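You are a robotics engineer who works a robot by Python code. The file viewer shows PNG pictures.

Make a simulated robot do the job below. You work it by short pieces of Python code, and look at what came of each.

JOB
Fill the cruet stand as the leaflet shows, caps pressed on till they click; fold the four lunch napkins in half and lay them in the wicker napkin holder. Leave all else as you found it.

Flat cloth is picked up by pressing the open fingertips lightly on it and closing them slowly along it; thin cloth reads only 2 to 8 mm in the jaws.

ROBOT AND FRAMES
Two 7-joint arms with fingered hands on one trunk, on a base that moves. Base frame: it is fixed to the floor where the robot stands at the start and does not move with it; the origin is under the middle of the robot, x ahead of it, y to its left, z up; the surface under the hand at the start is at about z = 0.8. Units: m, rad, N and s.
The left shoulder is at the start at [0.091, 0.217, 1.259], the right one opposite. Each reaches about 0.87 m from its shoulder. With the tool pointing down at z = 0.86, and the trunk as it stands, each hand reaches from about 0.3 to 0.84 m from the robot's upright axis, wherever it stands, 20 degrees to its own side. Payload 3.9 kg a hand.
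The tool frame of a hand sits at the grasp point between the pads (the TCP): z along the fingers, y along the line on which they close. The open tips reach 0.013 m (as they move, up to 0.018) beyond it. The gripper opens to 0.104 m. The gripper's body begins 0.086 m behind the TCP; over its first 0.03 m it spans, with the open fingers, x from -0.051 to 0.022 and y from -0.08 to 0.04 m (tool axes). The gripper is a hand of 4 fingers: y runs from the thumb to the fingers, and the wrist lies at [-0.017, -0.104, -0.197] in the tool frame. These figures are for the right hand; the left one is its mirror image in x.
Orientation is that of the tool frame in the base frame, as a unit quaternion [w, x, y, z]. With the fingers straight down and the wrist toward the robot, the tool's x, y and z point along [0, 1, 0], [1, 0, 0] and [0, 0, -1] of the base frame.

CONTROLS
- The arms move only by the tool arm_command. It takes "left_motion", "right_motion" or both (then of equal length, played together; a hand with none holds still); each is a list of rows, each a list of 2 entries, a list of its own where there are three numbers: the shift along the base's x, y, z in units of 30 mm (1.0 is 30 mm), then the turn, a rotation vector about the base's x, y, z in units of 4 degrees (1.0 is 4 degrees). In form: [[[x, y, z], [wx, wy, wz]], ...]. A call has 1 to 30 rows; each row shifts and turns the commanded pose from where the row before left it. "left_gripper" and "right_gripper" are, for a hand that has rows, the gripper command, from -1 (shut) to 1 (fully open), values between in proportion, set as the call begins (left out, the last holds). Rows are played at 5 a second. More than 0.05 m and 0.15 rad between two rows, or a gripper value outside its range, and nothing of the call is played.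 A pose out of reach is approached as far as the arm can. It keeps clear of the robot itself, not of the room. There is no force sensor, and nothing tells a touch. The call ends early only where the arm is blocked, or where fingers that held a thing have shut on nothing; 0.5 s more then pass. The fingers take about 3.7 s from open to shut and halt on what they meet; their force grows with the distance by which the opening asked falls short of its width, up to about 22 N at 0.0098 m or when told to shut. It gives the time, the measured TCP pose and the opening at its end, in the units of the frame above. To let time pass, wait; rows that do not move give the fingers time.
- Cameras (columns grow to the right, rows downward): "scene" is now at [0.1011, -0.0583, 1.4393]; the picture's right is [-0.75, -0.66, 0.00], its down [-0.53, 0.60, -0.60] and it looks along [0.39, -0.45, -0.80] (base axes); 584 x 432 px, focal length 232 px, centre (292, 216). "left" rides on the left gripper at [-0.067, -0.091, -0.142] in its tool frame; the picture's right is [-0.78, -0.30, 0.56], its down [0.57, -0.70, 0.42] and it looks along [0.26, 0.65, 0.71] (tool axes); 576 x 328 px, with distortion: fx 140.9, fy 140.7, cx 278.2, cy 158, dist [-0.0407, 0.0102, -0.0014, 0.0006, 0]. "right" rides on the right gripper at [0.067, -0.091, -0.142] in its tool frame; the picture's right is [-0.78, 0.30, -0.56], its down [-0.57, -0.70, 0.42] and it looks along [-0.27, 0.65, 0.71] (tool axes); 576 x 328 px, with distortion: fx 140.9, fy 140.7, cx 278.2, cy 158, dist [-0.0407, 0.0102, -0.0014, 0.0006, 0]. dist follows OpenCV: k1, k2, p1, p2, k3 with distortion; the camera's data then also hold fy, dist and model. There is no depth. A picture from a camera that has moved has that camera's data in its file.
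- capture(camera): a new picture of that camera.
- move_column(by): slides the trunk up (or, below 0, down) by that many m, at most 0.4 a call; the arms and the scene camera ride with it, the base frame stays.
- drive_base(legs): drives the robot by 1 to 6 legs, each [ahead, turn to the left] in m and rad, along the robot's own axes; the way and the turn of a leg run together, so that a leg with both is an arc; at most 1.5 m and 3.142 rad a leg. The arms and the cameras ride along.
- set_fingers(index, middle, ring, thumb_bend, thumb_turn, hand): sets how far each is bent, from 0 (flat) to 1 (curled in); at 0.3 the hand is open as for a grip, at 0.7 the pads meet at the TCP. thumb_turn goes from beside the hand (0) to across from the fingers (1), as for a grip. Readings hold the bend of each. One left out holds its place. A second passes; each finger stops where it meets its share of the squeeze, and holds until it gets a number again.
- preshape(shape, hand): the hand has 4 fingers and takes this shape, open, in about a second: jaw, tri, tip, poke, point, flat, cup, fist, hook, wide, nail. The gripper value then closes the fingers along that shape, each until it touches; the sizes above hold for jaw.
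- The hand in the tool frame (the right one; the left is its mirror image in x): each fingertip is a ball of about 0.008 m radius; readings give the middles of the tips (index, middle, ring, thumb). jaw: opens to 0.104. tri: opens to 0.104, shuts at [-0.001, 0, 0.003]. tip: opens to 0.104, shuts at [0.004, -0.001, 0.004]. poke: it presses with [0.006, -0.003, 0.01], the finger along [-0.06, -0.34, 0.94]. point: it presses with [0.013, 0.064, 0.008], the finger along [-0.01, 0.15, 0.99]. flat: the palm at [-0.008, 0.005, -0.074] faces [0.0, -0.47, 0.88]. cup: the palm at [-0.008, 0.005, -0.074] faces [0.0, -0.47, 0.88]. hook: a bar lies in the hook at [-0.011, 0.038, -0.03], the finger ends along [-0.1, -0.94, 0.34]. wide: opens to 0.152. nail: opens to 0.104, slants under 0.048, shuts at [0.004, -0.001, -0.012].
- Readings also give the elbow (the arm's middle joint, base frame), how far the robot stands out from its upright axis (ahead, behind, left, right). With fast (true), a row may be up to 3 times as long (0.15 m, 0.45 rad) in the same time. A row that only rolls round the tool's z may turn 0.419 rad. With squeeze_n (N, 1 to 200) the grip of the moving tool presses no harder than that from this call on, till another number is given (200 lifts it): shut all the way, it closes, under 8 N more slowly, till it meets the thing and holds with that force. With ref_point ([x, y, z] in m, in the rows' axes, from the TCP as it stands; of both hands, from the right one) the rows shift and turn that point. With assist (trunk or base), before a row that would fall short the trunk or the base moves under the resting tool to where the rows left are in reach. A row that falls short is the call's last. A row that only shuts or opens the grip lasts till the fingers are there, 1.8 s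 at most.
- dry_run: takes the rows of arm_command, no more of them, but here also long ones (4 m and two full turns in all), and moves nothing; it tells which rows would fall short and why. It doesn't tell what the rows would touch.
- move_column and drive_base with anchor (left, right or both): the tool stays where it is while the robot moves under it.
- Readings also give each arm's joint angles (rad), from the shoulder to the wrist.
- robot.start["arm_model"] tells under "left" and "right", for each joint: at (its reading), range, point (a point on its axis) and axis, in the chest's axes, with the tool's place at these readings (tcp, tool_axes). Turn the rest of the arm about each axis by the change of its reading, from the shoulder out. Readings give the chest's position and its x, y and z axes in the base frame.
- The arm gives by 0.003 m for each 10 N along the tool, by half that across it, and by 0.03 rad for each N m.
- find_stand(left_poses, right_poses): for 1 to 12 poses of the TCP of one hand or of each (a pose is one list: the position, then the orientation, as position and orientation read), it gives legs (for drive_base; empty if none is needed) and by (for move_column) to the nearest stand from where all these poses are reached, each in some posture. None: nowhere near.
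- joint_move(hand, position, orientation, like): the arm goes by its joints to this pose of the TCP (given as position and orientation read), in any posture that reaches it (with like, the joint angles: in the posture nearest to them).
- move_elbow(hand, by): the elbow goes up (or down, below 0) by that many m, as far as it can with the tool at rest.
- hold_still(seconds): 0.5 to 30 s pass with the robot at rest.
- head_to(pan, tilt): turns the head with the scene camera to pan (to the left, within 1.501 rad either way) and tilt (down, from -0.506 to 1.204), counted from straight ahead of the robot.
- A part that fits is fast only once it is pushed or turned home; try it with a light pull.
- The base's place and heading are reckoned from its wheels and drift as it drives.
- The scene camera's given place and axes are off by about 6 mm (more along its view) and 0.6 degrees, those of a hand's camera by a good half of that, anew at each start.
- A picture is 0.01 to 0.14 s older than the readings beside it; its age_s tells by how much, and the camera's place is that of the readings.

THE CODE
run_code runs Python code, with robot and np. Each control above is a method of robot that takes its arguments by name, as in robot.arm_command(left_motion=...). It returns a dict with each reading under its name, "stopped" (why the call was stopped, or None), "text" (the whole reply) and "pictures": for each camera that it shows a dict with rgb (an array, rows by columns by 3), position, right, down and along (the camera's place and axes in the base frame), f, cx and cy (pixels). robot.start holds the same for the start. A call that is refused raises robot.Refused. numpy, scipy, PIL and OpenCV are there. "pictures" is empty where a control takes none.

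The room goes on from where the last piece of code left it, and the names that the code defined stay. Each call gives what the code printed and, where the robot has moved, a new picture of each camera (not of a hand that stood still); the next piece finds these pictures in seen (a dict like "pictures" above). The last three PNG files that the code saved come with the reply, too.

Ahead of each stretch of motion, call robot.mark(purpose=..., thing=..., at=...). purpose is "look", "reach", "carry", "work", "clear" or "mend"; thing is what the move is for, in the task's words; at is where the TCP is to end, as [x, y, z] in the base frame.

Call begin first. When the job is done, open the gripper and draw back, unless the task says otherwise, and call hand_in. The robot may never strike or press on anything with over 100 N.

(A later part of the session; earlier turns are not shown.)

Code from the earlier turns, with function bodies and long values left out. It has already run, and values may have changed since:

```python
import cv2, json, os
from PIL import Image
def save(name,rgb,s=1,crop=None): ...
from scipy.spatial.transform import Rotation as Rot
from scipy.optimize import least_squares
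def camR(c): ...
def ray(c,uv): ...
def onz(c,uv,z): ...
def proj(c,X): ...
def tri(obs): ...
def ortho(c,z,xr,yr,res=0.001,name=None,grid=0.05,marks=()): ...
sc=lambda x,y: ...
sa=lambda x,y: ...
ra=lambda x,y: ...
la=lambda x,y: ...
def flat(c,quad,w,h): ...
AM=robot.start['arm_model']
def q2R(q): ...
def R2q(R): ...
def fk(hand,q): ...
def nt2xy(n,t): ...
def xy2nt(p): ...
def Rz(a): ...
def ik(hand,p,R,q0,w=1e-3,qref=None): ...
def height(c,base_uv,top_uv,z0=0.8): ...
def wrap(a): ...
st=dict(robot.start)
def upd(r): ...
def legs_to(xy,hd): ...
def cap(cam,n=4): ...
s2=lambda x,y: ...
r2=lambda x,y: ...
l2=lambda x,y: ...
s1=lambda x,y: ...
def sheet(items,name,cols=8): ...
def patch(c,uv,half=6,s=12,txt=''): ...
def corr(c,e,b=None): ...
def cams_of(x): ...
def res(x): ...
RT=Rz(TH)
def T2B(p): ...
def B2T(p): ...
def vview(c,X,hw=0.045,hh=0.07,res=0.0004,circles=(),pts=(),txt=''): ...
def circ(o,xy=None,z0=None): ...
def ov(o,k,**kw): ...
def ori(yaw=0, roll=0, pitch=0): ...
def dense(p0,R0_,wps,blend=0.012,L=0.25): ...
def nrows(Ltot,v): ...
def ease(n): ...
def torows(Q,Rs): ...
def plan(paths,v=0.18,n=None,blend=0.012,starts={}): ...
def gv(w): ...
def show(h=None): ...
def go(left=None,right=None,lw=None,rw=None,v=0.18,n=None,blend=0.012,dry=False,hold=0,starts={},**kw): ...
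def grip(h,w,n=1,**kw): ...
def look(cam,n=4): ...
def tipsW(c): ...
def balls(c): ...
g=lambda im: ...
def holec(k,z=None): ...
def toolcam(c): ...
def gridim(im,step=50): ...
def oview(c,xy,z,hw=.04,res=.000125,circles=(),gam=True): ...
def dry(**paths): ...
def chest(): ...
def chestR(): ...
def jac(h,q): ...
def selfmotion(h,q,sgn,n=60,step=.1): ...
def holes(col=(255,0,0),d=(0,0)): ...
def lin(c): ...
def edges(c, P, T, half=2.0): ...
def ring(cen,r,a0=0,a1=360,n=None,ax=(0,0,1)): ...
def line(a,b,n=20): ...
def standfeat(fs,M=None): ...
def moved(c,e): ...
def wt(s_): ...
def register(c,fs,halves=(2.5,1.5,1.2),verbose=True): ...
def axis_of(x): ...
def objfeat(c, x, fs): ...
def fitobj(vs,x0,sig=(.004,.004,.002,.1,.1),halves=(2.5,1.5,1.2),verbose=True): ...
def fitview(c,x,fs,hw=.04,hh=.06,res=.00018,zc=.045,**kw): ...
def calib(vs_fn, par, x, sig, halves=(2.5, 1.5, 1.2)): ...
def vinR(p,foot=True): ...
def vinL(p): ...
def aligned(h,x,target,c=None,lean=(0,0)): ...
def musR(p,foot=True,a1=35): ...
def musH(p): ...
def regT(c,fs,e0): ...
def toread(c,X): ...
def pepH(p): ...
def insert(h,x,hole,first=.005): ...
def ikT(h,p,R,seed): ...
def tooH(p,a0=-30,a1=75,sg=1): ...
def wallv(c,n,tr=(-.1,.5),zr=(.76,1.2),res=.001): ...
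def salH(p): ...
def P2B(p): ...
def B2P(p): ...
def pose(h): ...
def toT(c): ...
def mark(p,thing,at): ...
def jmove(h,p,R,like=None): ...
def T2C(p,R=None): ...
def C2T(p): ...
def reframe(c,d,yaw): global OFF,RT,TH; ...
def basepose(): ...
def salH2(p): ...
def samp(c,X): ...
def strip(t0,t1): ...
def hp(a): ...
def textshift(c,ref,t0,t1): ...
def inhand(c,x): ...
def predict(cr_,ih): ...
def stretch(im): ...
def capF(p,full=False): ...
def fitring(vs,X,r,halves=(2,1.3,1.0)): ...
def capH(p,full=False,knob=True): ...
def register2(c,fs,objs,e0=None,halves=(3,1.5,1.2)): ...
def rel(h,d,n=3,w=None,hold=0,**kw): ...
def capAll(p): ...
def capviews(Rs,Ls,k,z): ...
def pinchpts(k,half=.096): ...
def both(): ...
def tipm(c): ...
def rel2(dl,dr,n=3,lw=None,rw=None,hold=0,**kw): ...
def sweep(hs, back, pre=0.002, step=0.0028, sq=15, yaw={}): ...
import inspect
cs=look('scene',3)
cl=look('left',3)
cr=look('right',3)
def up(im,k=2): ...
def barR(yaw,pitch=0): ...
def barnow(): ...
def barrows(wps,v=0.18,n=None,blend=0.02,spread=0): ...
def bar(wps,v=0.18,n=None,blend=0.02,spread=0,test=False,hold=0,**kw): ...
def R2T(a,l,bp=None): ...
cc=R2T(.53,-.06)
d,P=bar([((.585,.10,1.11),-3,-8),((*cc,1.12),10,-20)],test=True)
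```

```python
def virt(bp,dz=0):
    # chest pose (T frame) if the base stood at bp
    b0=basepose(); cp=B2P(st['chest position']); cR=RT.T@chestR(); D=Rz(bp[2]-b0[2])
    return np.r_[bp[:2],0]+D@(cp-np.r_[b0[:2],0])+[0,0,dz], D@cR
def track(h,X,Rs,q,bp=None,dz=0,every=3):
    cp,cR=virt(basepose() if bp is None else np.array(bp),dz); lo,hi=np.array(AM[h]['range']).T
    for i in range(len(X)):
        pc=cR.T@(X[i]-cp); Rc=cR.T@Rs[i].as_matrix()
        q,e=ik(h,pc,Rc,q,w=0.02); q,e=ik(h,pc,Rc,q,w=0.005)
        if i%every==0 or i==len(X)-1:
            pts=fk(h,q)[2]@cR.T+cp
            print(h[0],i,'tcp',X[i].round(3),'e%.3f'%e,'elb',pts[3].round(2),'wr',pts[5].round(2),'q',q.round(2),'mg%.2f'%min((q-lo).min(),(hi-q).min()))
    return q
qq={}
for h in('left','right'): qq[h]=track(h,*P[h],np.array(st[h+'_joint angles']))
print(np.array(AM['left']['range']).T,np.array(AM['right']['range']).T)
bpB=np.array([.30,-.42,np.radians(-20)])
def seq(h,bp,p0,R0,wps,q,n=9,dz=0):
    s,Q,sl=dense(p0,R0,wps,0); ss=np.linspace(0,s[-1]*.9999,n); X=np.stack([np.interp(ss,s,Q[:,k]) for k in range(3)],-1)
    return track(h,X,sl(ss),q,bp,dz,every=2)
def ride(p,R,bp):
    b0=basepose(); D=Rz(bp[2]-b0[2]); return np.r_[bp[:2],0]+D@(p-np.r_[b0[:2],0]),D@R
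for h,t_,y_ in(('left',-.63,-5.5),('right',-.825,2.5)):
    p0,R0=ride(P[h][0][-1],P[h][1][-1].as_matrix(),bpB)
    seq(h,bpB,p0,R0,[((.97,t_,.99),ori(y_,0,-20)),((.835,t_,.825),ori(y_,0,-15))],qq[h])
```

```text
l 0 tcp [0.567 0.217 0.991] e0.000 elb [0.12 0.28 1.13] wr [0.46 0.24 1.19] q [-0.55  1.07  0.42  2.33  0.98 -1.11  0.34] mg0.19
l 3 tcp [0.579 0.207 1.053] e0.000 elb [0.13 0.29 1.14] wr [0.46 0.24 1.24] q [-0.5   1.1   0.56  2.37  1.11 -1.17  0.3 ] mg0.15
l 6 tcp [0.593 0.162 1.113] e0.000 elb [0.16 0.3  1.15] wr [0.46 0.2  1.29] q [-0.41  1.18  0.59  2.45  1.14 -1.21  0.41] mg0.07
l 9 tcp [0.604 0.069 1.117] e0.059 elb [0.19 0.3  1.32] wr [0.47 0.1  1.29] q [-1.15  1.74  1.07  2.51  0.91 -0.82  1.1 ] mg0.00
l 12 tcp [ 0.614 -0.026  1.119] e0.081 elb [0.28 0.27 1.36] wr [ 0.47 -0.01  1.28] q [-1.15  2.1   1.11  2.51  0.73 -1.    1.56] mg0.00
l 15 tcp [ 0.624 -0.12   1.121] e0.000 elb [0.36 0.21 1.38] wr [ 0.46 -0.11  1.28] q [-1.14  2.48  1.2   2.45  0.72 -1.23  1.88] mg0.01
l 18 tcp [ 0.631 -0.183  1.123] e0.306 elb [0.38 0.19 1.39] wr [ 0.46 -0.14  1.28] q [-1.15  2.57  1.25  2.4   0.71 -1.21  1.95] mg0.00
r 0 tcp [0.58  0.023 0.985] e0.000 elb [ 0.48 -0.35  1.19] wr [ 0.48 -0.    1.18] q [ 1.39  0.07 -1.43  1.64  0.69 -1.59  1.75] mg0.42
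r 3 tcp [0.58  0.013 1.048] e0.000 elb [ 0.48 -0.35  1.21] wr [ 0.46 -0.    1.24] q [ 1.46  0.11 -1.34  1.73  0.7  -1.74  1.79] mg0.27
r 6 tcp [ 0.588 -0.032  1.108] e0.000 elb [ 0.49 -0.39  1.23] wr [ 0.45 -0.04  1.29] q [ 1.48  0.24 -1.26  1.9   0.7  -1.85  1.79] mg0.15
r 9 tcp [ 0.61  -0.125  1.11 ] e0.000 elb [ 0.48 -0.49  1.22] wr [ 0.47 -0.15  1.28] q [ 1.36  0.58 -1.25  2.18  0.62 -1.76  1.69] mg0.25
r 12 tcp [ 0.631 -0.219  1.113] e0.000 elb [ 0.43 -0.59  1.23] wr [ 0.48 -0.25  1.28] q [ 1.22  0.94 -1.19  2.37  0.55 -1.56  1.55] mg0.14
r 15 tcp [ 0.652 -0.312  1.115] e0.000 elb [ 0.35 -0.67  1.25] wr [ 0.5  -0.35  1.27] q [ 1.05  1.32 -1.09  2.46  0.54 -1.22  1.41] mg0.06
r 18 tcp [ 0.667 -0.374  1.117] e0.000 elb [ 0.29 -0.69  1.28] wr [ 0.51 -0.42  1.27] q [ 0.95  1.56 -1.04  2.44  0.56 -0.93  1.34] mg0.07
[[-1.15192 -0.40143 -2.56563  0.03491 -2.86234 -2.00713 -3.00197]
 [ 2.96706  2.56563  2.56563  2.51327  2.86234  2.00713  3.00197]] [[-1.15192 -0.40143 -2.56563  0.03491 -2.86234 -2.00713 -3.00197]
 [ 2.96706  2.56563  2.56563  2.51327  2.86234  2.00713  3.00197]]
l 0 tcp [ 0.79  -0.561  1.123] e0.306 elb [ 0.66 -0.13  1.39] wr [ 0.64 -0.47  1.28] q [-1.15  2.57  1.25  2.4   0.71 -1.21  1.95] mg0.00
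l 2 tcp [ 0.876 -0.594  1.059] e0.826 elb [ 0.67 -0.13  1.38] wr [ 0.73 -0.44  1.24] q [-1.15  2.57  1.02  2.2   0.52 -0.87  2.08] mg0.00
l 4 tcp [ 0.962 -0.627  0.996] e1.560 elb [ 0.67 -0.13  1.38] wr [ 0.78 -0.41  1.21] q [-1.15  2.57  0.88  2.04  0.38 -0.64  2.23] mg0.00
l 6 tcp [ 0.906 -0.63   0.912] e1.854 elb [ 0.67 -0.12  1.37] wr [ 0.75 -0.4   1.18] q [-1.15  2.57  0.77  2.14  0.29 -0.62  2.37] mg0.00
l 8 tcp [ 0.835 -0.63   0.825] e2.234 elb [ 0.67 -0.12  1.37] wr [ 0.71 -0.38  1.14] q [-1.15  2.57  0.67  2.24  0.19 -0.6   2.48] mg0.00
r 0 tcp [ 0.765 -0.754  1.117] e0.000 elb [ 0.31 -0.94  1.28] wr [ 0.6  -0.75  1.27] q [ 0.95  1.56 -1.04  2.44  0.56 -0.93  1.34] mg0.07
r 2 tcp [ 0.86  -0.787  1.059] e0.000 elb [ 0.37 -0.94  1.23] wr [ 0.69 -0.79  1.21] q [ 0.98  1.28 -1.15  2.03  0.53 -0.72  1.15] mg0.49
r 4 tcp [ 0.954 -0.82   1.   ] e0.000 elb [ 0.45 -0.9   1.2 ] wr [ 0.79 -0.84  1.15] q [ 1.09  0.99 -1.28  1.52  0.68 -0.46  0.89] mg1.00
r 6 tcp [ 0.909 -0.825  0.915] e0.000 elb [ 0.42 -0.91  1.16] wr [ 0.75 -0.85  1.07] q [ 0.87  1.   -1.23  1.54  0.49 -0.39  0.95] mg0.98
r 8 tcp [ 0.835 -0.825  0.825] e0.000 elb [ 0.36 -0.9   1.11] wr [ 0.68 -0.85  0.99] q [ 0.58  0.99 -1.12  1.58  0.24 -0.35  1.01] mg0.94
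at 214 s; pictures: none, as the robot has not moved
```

```python
print(st['trunk travel left (down, up)'])
def simbar(c0,y0,p0,wps,q0,bp,dz,L=.194,toe=4,n=9,every=2):
    s,Q,sl=dense(np.array(c0,float),barR(y0,p0),[(np.array(w[0],float),barR(w[1],w[2])) for w in wps],0)
    ss=np.linspace(0,s[-1]*.9999,n); C=np.stack([np.interp(ss,s,Q[:,k]) for k in range(3)],-1); RR=sl(ss); out={}
    for h,sg in(('left',1),('right',-1)):
        out[h]=track(h,C+RR.apply([0,sg*L/2,0]),RR*Rot.from_matrix(ori(-sg*toe)),q0[h],bp,dz,every)
    return out
q0={h:np.array(st[h+'_joint angles']) for h in('left','right')}
cc=R2T(.55,-.04); b0=basepose()
q1=simbar((.574,.12,1.108),0,0,[((*cc,1.105),8,-15)],q0,b0,.12)
c1=ride(np.r_[cc,1.105],np.eye(3),bpB)[0]
q2=simbar(c1,8-17.8,-15,[((.97,-.728,.99),-1.5,-20),((.835,-.728,.825),-1.5,-15)],q1,bpB,.12)
```

```text
[-0.694, 0.246]
l 0 tcp [0.574 0.217 1.108] e0.000 elb [0.13 0.29 1.25] wr [0.47 0.24 1.3 ] q [-0.52  1.09  0.39  2.3   0.98 -1.11  0.35] mg0.21
l 2 tcp [0.595 0.122 1.108] e0.000 elb [0.16 0.28 1.23] wr [0.48 0.14 1.3 ] q [-0.33  1.08  0.07  2.43  0.63 -1.17  0.67] mg0.08
l 4 tcp [0.615 0.027 1.107] e0.000 elb [0.23 0.26 1.19] wr [0.49 0.04 1.29] q [-0.02  0.96 -0.34  2.45  0.29 -1.34  0.91] mg0.07
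l 6 tcp [ 0.636 -0.068  1.106] e0.000 elb [0.3  0.2  1.15] wr [ 0.49 -0.06  1.28] q [ 0.25  0.74 -0.68  2.33  0.01 -1.52  1.05] mg0.18
l 8 tcp [ 0.656 -0.163  1.105] e0.000 elb [0.36 0.12 1.13] wr [ 0.5  -0.16  1.27] q [ 0.46  0.49 -0.9   2.11 -0.17 -1.62  1.16] mg0.39
r 0 tcp [0.574 0.023 1.108] e0.000 elb [ 0.48 -0.35  1.31] wr [ 0.47 -0.    1.3 ] q [ 1.39  0.08 -1.42  1.66  0.69 -1.6   1.76] mg0.40
r 2 tcp [ 0.601 -0.072  1.107] e0.000 elb [ 0.48 -0.45  1.31] wr [ 0.49 -0.1   1.3 ] q [ 1.31  0.41 -1.46  1.96  0.57 -1.54  1.73] mg0.46
r 4 tcp [ 0.629 -0.166  1.106] e0.000 elb [ 0.46 -0.55  1.32] wr [ 0.5  -0.2   1.29] q [ 1.23  0.74 -1.49  2.15  0.45 -1.4   1.65] mg0.36
r 6 tcp [ 0.656 -0.261  1.105] e0.000 elb [ 0.4  -0.62  1.34] wr [ 0.52 -0.3   1.28] q [ 1.14  1.06 -1.49  2.24  0.34 -1.15  1.56] mg0.27
r 8 tcp [ 0.683 -0.356  1.105] e0.000 elb [ 0.34 -0.67  1.36] wr [ 0.54 -0.4   1.27] q [ 1.05  1.34 -1.48  2.22  0.24 -0.83  1.51] mg0.29
l 0 tcp [ 0.82  -0.55   1.105] e0.000 elb [ 0.62 -0.19  1.13] wr [ 0.68 -0.5   1.27] q [ 0.46  0.49 -0.9   2.11 -0.17 -1.62  1.16] mg0.39
l 2 tcp [ 0.895 -0.59   1.048] e0.000 elb [ 0.64 -0.23  1.14] wr [ 0.74 -0.55  1.2 ] q [ 0.57  0.4  -0.94  1.71 -0.22 -1.41  1.28] mg0.60
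l 4 tcp [ 0.971 -0.63   0.991] e0.000 elb [ 0.65 -0.29  1.16] wr [ 0.81 -0.6   1.14] q [ 0.74  0.23 -0.99  1.17 -0.25 -1.17  1.46] mg0.63
l 6 tcp [ 0.906 -0.631  0.909] e0.000 elb [ 0.62 -0.29  1.13] wr [ 0.75 -0.6   1.06] q [ 0.62  0.18 -1.09  1.12 -0.36 -1.15  1.6 ] mg0.58
l 8 tcp [ 0.838 -0.631  0.825] e0.000 elb [ 0.58 -0.3   1.11] wr [ 0.69 -0.6   0.99] q [ 0.52  0.09 -1.21  0.98 -0.45 -1.11  1.78] mg0.49
r 0 tcp [ 0.787 -0.741  1.105] e0.000 elb [ 0.36 -0.94  1.36] wr [ 0.63 -0.74  1.27] q [ 1.05  1.34 -1.48  2.22  0.24 -0.83  1.51] mg0.29
r 2 tcp [ 0.876 -0.783  1.048] e0.000 elb [ 0.41 -0.92  1.32] wr [ 0.72 -0.79  1.2 ] q [ 1.02  1.11 -1.48  1.75  0.18 -0.54  1.45] mg0.76
r 4 tcp [ 0.965 -0.824  0.991] e0.000 elb [ 0.48 -0.87  1.27] wr [ 0.8  -0.84  1.14] q [ 1.01  0.77 -1.47  1.11  0.19 -0.17  1.34] mg1.07
r 6 tcp [ 0.901 -0.825  0.909] e0.000 elb [ 0.43 -0.86  1.21] wr [ 0.74 -0.84  1.06] q [ 0.74  0.76 -1.27  1.14 -0.03 -0.16  1.31] mg1.10
r 8 tcp [ 0.832 -0.825  0.825] e0.000 elb [ 0.38 -0.84  1.16] wr [ 0.68 -0.85  0.99] q [ 0.47  0.67 -1.06  1.07 -0.21 -0.1   1.23] mg1.04
at 214 s; pictures: none, as the robot has not moved
```

```python
mark('carry','pink napkin',(.835,-.728,.825))
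upd(robot.move_column(by=.12)); show()
cc=R2T(.575,-.115)
bar([((*cc,1.105),15,-15)],v=.2)
print(B2P(st['left_elbow']),B2P(st['right_elbow']))
cs=look('scene',3); cl=look('left',3); cr=look('right',3)
Image.fromarray(up(cs['rgb'])).save('s.png'); sheet([cl['rgb'],cr['rgb']],'h.png',2)
```

```text
left t 216.5 pos [0.5675 0.2169 1.1102] rot [-0.  -0.4 -4.1] w 0.0072 q [-0.55, 1.08, 0.42, 2.33, 0.98, -1.1, 0.34]
right t 216.5 pos [0.58   0.0231 1.1045] rot [0.  0.  3.9] w 0.0 q [1.39, 0.08, -1.43, 1.64, 0.69, -1.58, 1.76]
left t 220.1 pos [ 0.6653 -0.242   1.1085] rot [  3.  -14.9   7.4] w 0.0072 q [0.71, 0.34, -1.06, 1.9, -0.12, -1.75, 1.35]
right t 220.1 pos [ 0.7169 -0.4301  1.103 ] rot [  2.  -14.7  15.2] w 0.0 q [1.0, 1.46, -1.43, 2.07, 0.36, -0.52, 1.33]
bar (array([ 0.69111075, -0.33605507,  1.10575   ]), np.float64(15.320406970902678), np.float64(-14.997631077540046), np.float64(0.19517330760121884))
[0.41373378 0.06263401 1.1601    ] [ 0.31100201 -0.6870934   1.375     ]
at 220 s; pictures: scene, right, left, s.png, h.png
```

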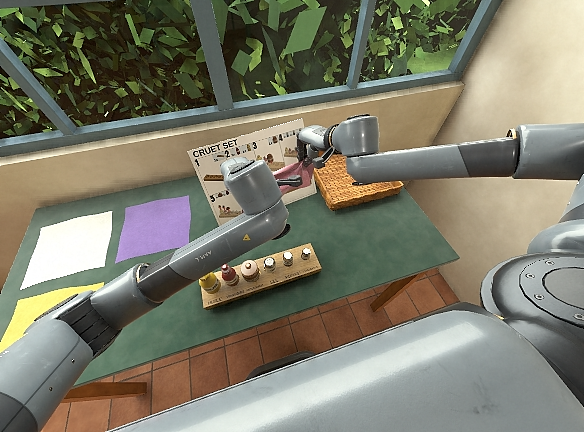

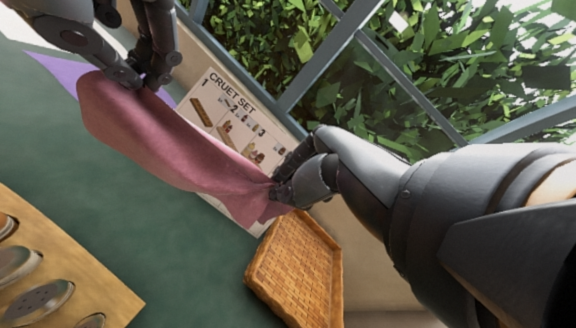

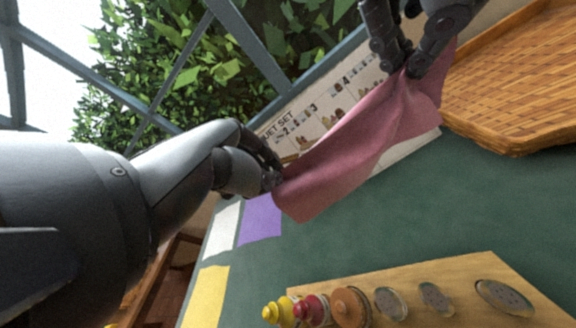

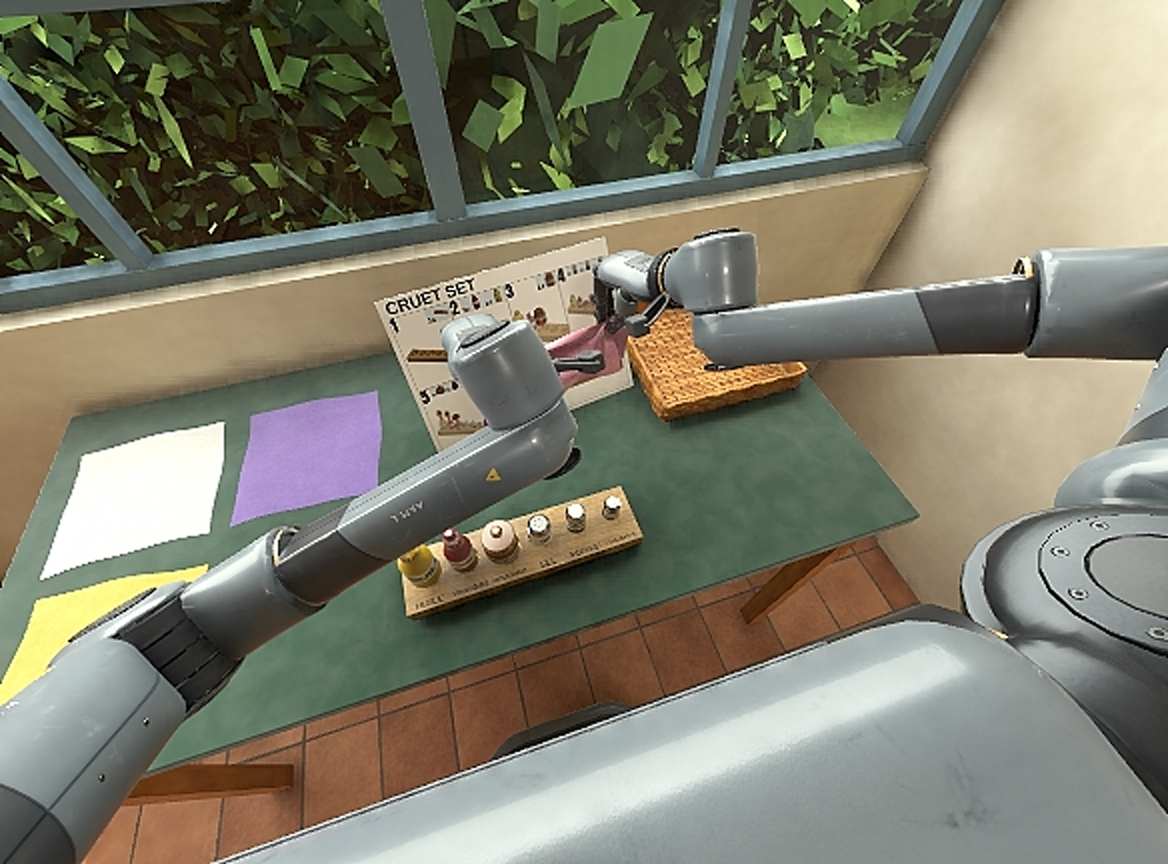

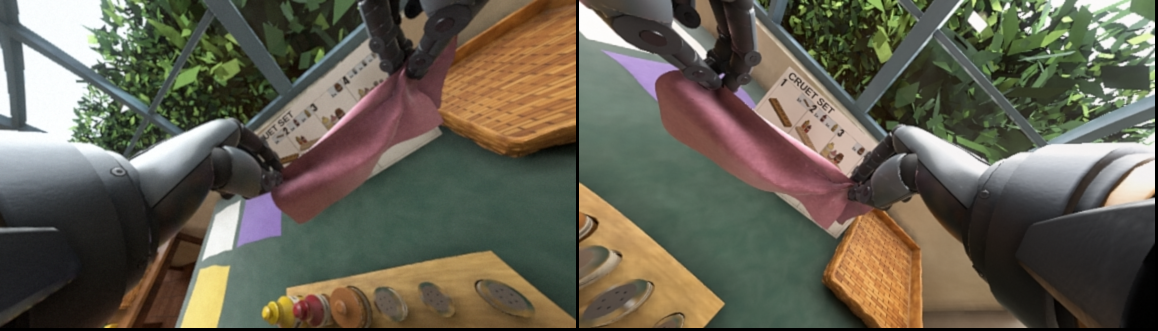

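```python
cl,cr=both()
def crop(c,x0,y0,x1,y1,k=5,gam=.7):
    im=cv2.resize(c['rgb'][y0:y1,x0:x1],None,fx=k,fy=k,interpolation=cv2.INTER_CUBIC); im=(255*(im/255.)**gam).astype(np.uint8).copy()
    for x in range(-(-x0//20)*20,x1,20): cv2.putText(im,str(x),(int((x-x0+.5)*k)-10,12),0,.4,(0,255,255),1); cv2.line(im,(int((x-x0+.5)*k),14),(int((x-x0+.5)*k),22),(0,255,255),1)
    for y in range(-(-y0//20)*20,y1,20): cv2.putText(im,str(y),(10,int((y-y0+.5)*k)+4),0,.4,(0,255,255),1); cv2.line(im,(0,int((y-y0+.5)*k)),(8,int((y-y0+.5)*k)),(0,255,255),1)
    return im
Image.fromarray(crop(cl,250,20,480,240)).save('l.png'); Image.fromarray(crop(cr,60,50,320,245)).save('r.png'); Image.fromarray(crop(cs,255,130,335,210,10)).save('s.png')
```

```text
at 220 s; pictures: l.png, r.png, s.png
```

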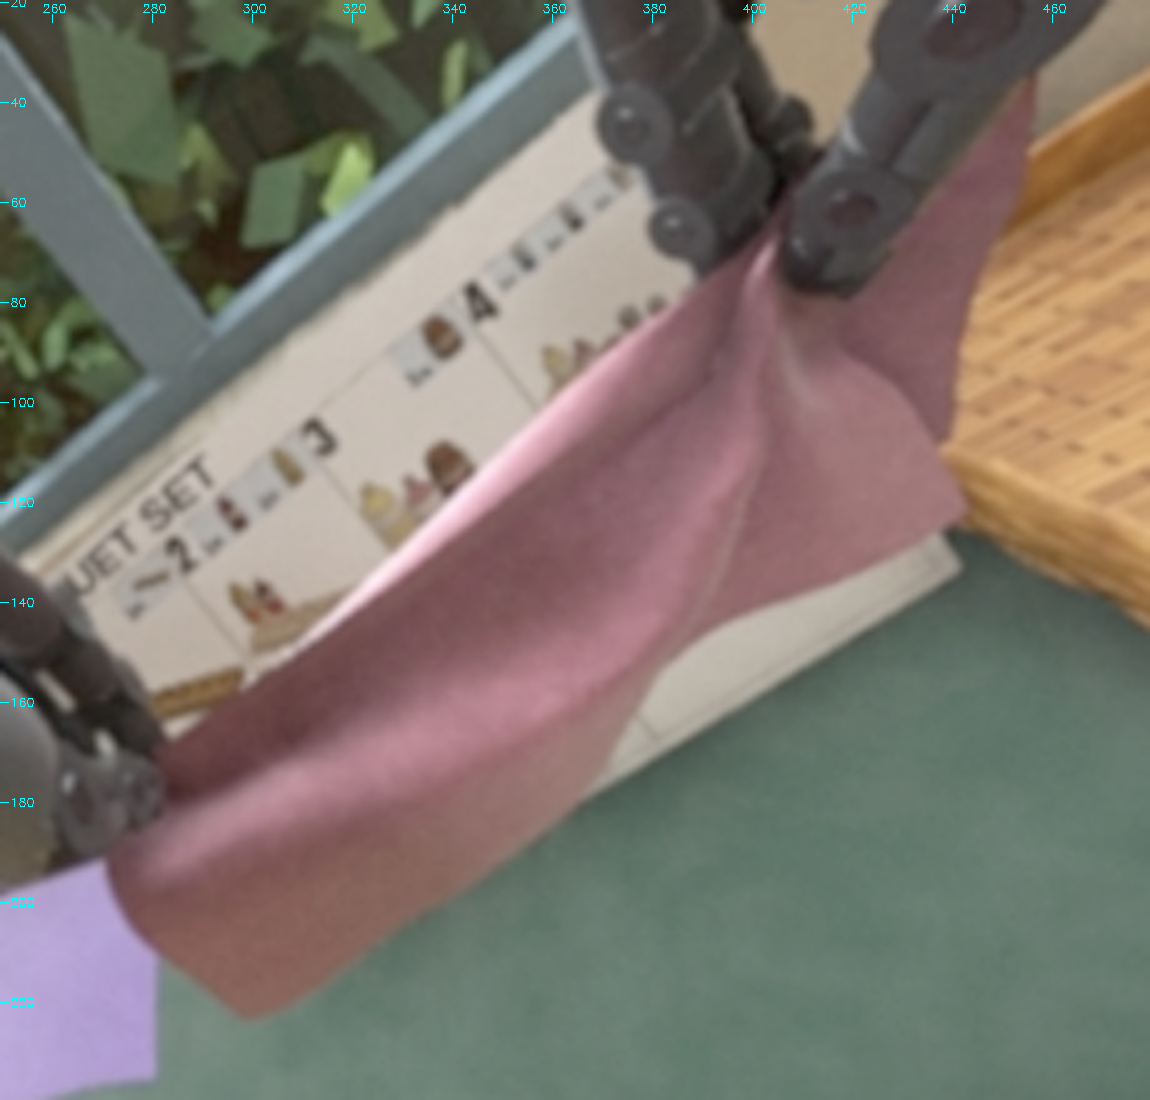

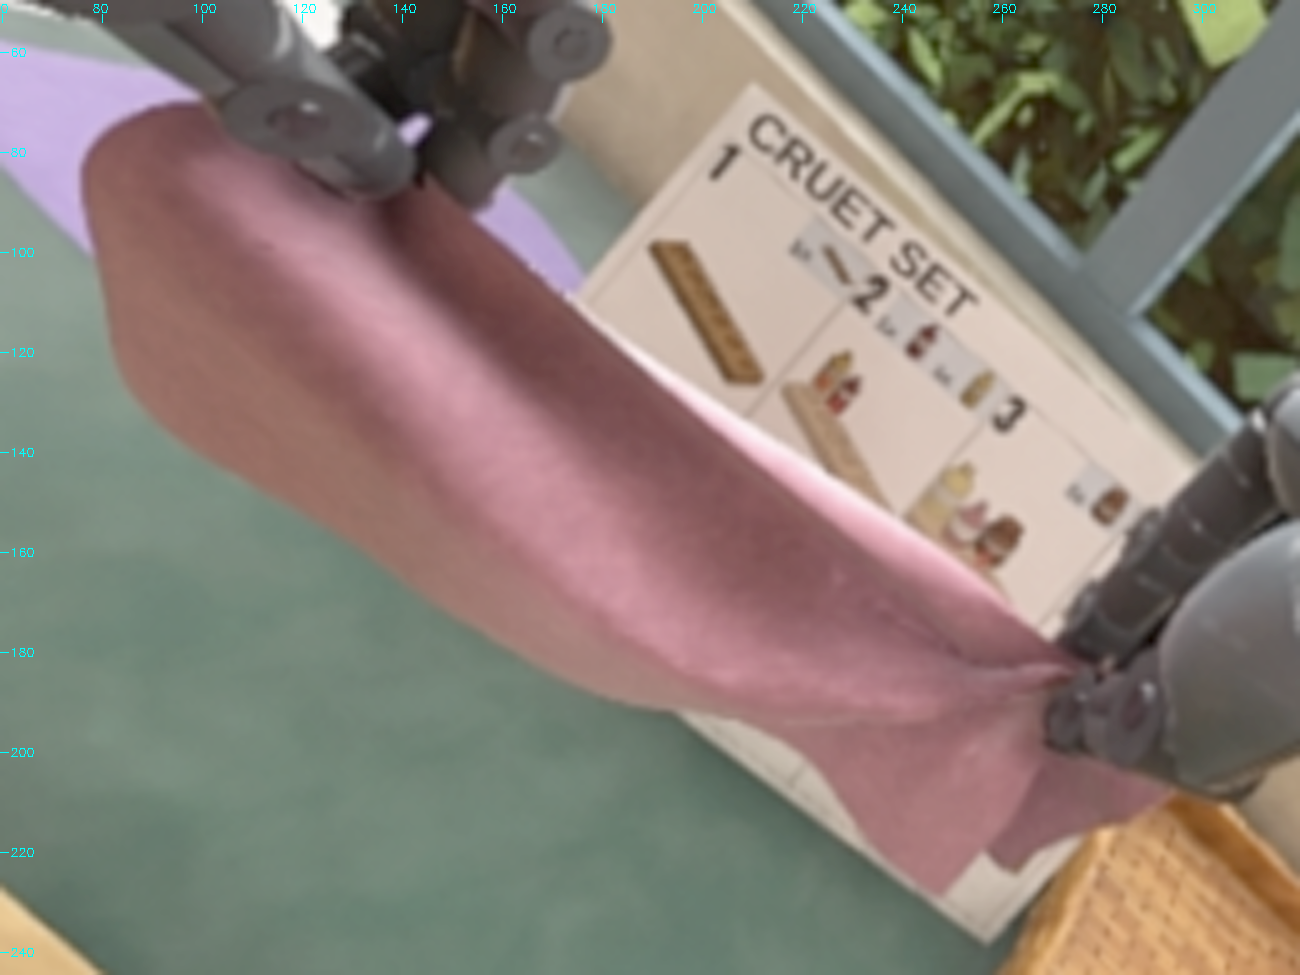

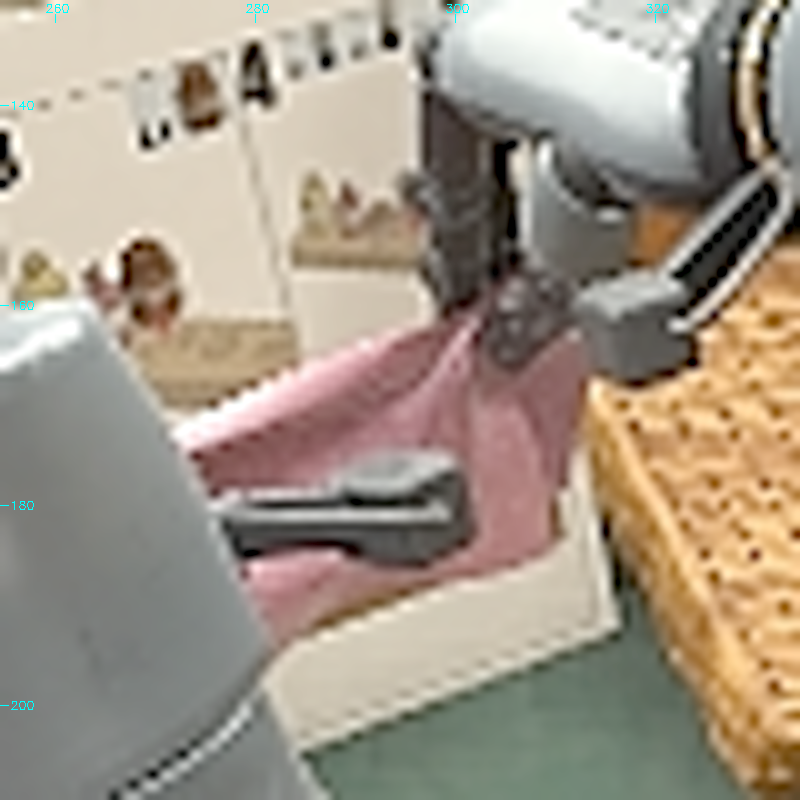

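```python
c0,y0,p0,L=barnow(); Rb=barR(y0)
for nm,a,b in(('NR',(442.5,122),(248,228.5)),('FR?',(438,108),(262.5,223.5)),('NL',(299,223),(86,129)),('Rtop',(457,37),(294,208)),('belly',(372,175),(183,189.5))):
    X,e=tri([(cl,np.array(a,float)),(cr,np.array(b,float))]); print(nm,X,e,'bar frame',(Rb.T@(X-c0)).round(3))
```

```text
NR [ 0.7189 -0.4534  0.999 ] [array([2.7, 0.9]), array([ 0.7, -1.8])] bar frame [-0.004 -0.121 -0.107]
FR? [ 0.7534 -0.4745  0.9892] [array([2.5, 0.9]), array([ 0.6, -1.7])] bar frame [ 0.023 -0.15  -0.117]
NL [ 0.6546 -0.2109  1.016 ] [array([1.7, 1.7]), array([ 2.3, -2.5])] bar frame [-0.002  0.13  -0.09 ]
Rtop [ 0.7182 -0.4648  1.1038] [array([3.6, 0.9]), array([ 0.8, -2.1])] bar frame [-0.008 -0.131 -0.002]
belly [ 0.6846 -0.3396  1.0104] [array([1.2, 0.8]), array([ 0.8, -1.2])] bar frame [-0.007 -0.002 -0.095]
at 220 s; pictures: none, as the robot has not moved
```

```python
def roll(bp,legs,dense_=False):
    x,y,h=bp; out=[(x,y,h)]
    for l,a in legs:
        for k in range(20):
            x+=l/20*np.cos(h+a/40)*np.sinc(a/40/np.pi); y+=l/20*np.sin(h+a/40)*np.sinc(a/40/np.pi); h+=a/20; out.append((x,y,h))
    return np.array(out) if dense_ else np.array([x,y,h])
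def solve3(goal,l1,l3,guess,bp=None):
    bp=basepose() if bp is None else bp
    f=lambda v:roll(bp,[[l1,v[0]],[v[1],0],[l3,v[2]]])-goal
    s=least_squares(f,guess); v=s.x
    return [[float(l1),float(v[0])],[float(v[1]),0.],[float(l3),float(v[2])]],np.abs(s.fun).max()
legs,e=solve3(bpB,.03,.06,[-.9,.2,.6]); print(legs,e)
r=upd(robot.drive_base(legs=legs)); print(basepose(),st['time']); show()
cs=look('scene',4); cl,cr=both()
Image.fromarray(up(cs['rgb'])).save('s.png'); sheet([cl['rgb'],cr['rgb']],'h.png',2)
```

```text
[[0.03, -0.9668257049444231], [0.2012821400709, 0.0], [0.06, 0.6580608453725927]] 7.421840919619171e-14
[ 0.30117438 -0.41330414 -0.33330099] 226.3
left t 226.3 pos [ 0.8076 -0.6144  1.1086] rot [  0.6 -15.1  -9.3] w 0.0068 q [0.7, 0.34, -1.06, 1.9, -0.12, -1.75, 1.35]
right t 226.3 pos [ 0.8038 -0.8102  1.1028] rot [  0.1 -15.   -1. ] w 0.0 q [1.0, 1.46, -1.42, 2.07, 0.36, -0.51, 1.32]
at 227 s; pictures: scene, right, left, s.png, h.png
```

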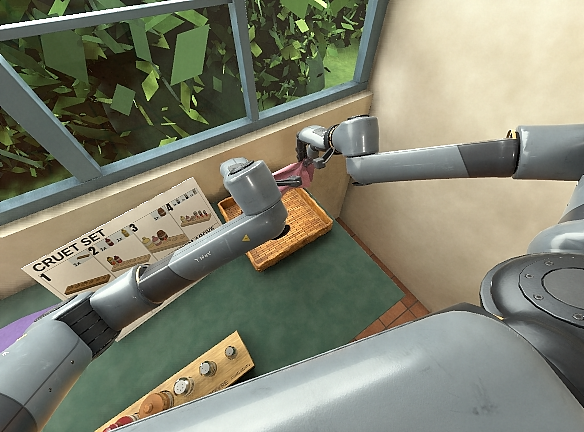

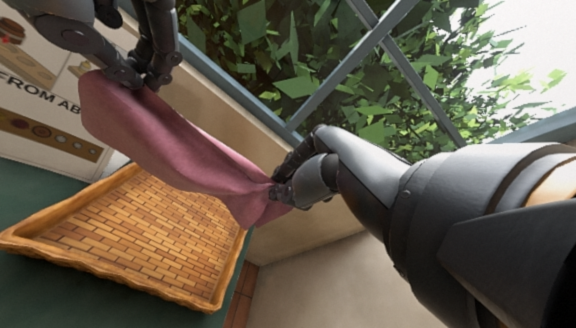

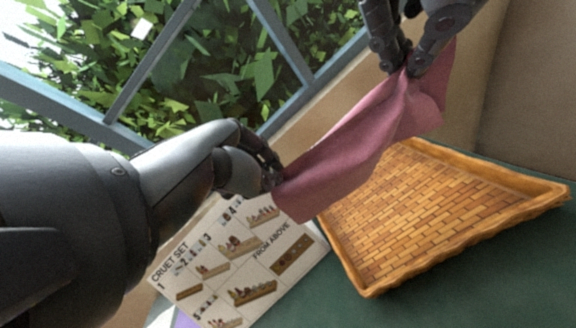

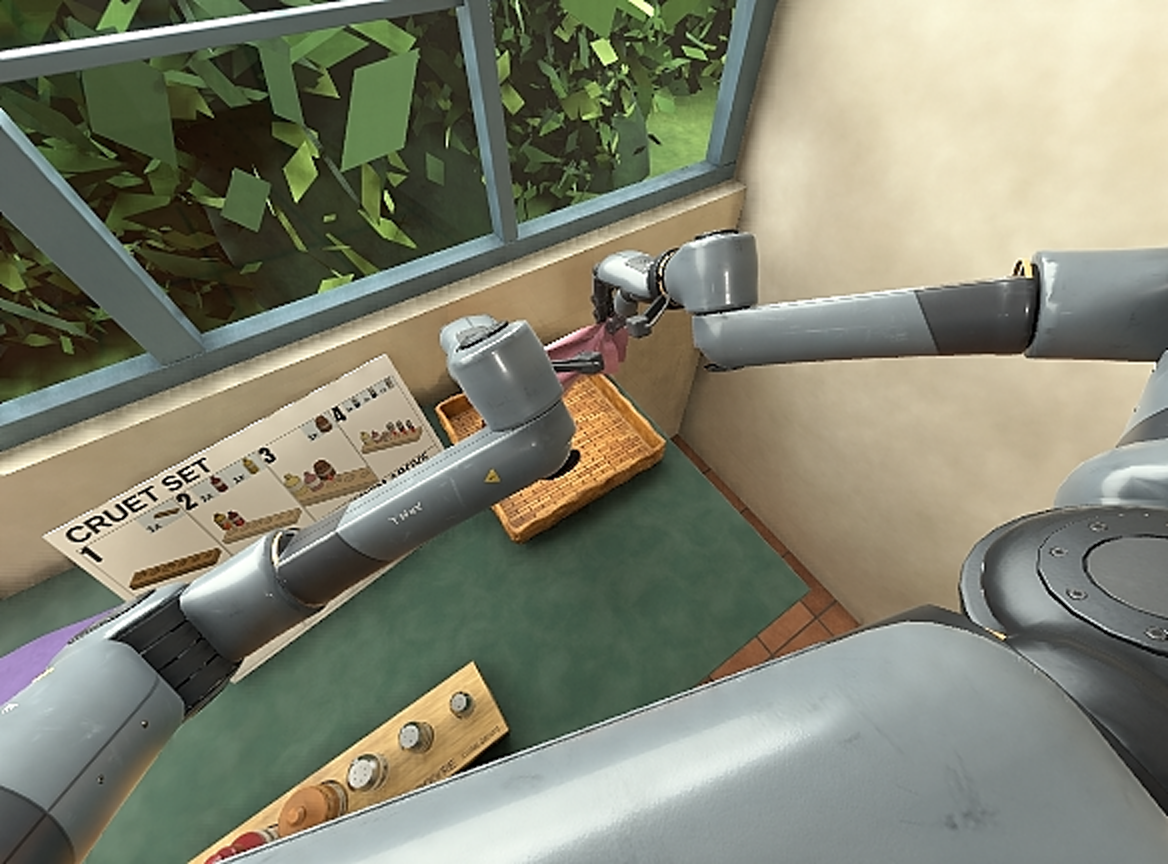

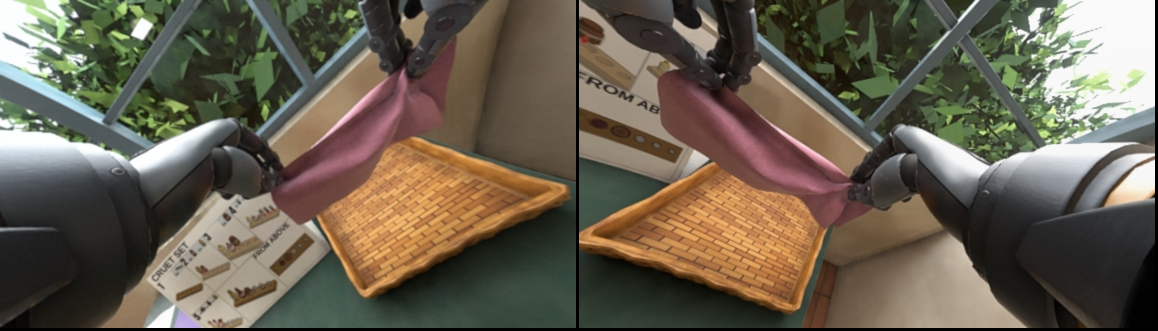

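```python
ims=[ortho(c,z,(.66,1.1),(-.95,-.5),.001,grid=.05) for z in(.85,.808) for c in(cs,cl,cr)]
sheet(ims,'o.png',3)
```

```text
at 227 s; pictures: o.png
```

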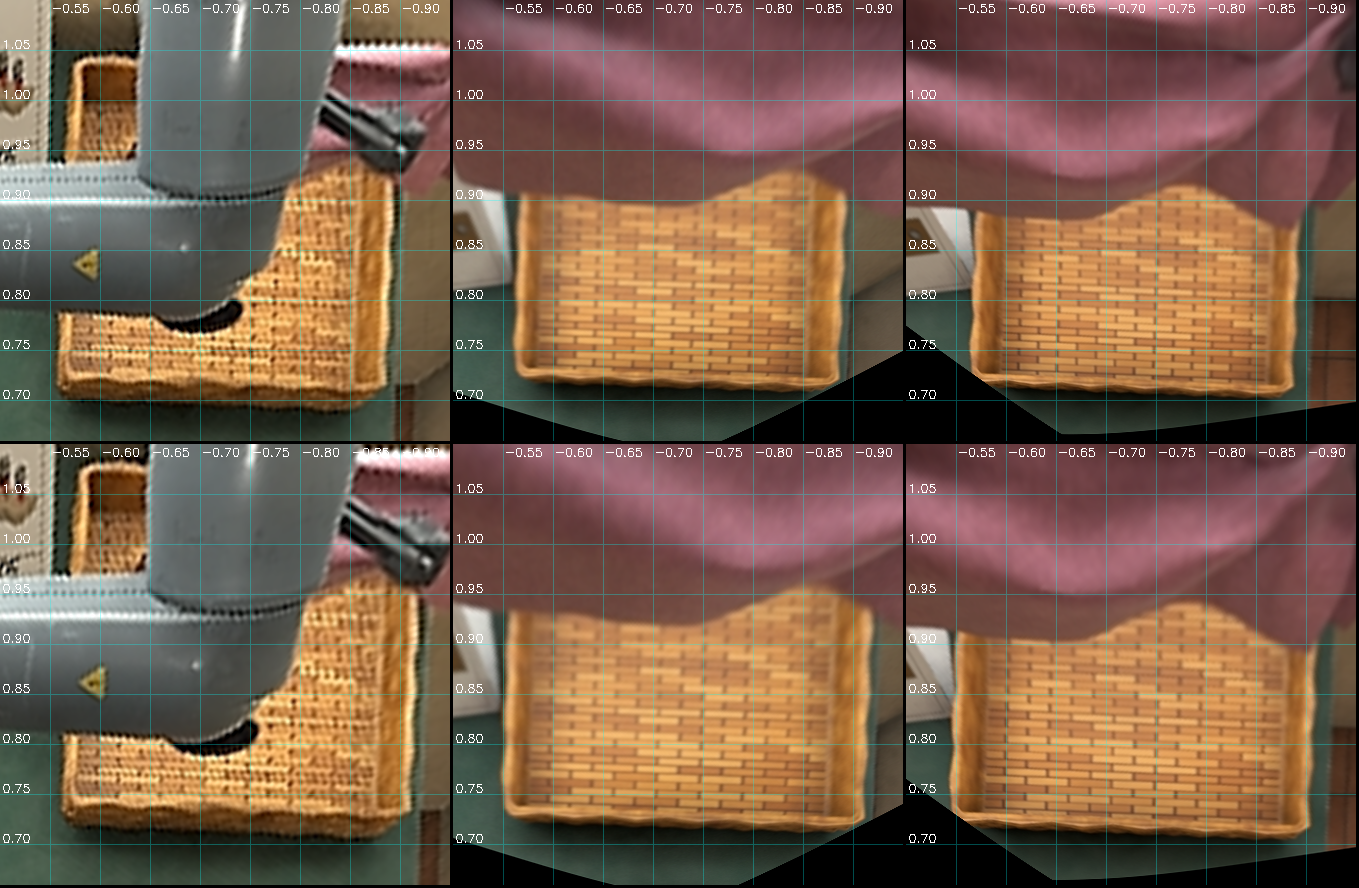

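```python
bar([((.95,-.722,1.04),-1.7,-18),((.985,-.723,.965),-1.7,-18),((.968,-.722,.91),-1.7,-17),((.89,-.720,.885),-1.7,-14)],v=.16,blend=.012)
cs=look('scene',3); cl,cr=both()
sheet([up(cl['rgb'][:,150:]),up(cr['rgb'][:,:426])],'h.png',2)
```

```text
left t 231.4 pos [ 0.8944 -0.6219  0.887 ] rot [  0.6 -13.9  -9.9] w 0.0068 q [0.64, 0.22, -1.18, 1.14, -0.24, -1.09, 1.58]
right t 231.4 pos [ 0.8881 -0.8174  0.8823] rot [ -0.1 -14.1  -1.6] w 0.0 q [0.68, 0.75, -1.24, 1.16, 0.06, -0.26, 1.24]
bar (array([ 0.89121863, -0.71960766,  0.88465   ]), np.float64(-1.845998440468258), np.float64(-14.019033764920707), np.float64(0.19565835019236963))
at 231 s; pictures: scene, right, left, h.png
```

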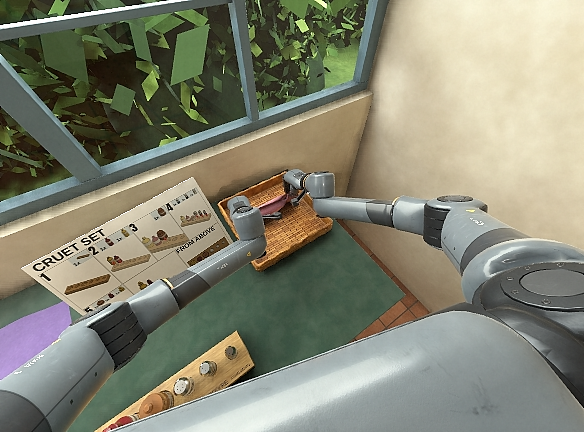

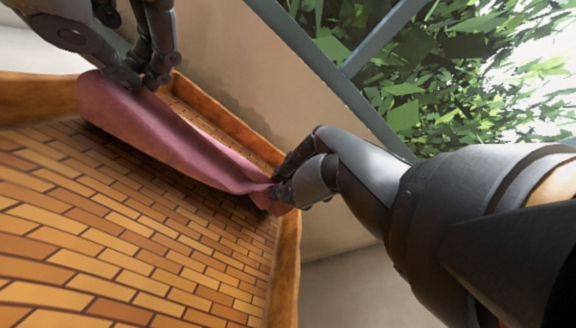

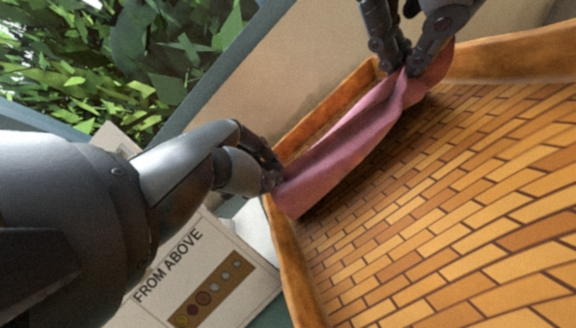

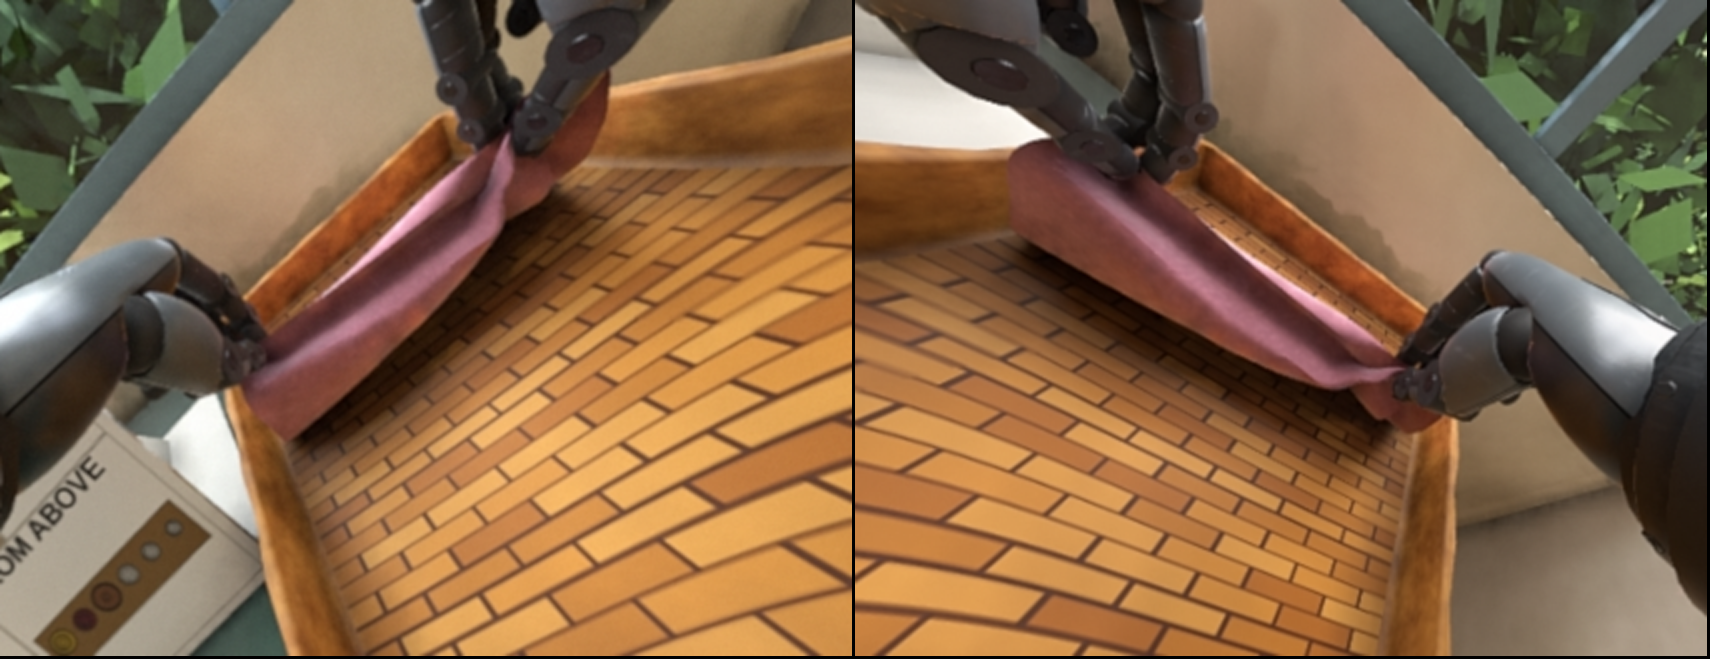

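```python
bar([((.845,-.7185,.85),-1.7,-13),((.805,-.7175,.832),-1.7,-12)],v=.1,blend=.012)
cs=look('scene',3); cl,cr=both()
sheet([up(cl['rgb'][:,150:]),up(cr['rgb'][:,:426])],'h.png',2)
sheet([ortho(c,.815,(.7,1.06),(-.92,-.54),.0008,grid=.05) for c in(cs,cl,cr)],'o.png',3)
```

```text
left t 233.2 pos [ 0.808  -0.6199  0.8349] rot [  0.5 -12.3  -9.6] w 0.0068 q [0.52, 0.19, -1.3, 1.18, -0.35, -1.16, 1.72]
right t 233.2 pos [ 0.8018 -0.815   0.8284] rot [ -0.1 -12.2  -1.6] w 0.0 q [0.39, 0.78, -1.06, 1.29, -0.15, -0.26, 1.25]
bar (array([ 0.80490299, -0.7174652 ,  0.83165   ]), np.float64(-1.8338407424332663), np.float64(-12.244106795384681), np.float64(0.19526482018018498))
at 233 s; pictures: scene, right, left, h.png, o.png
```

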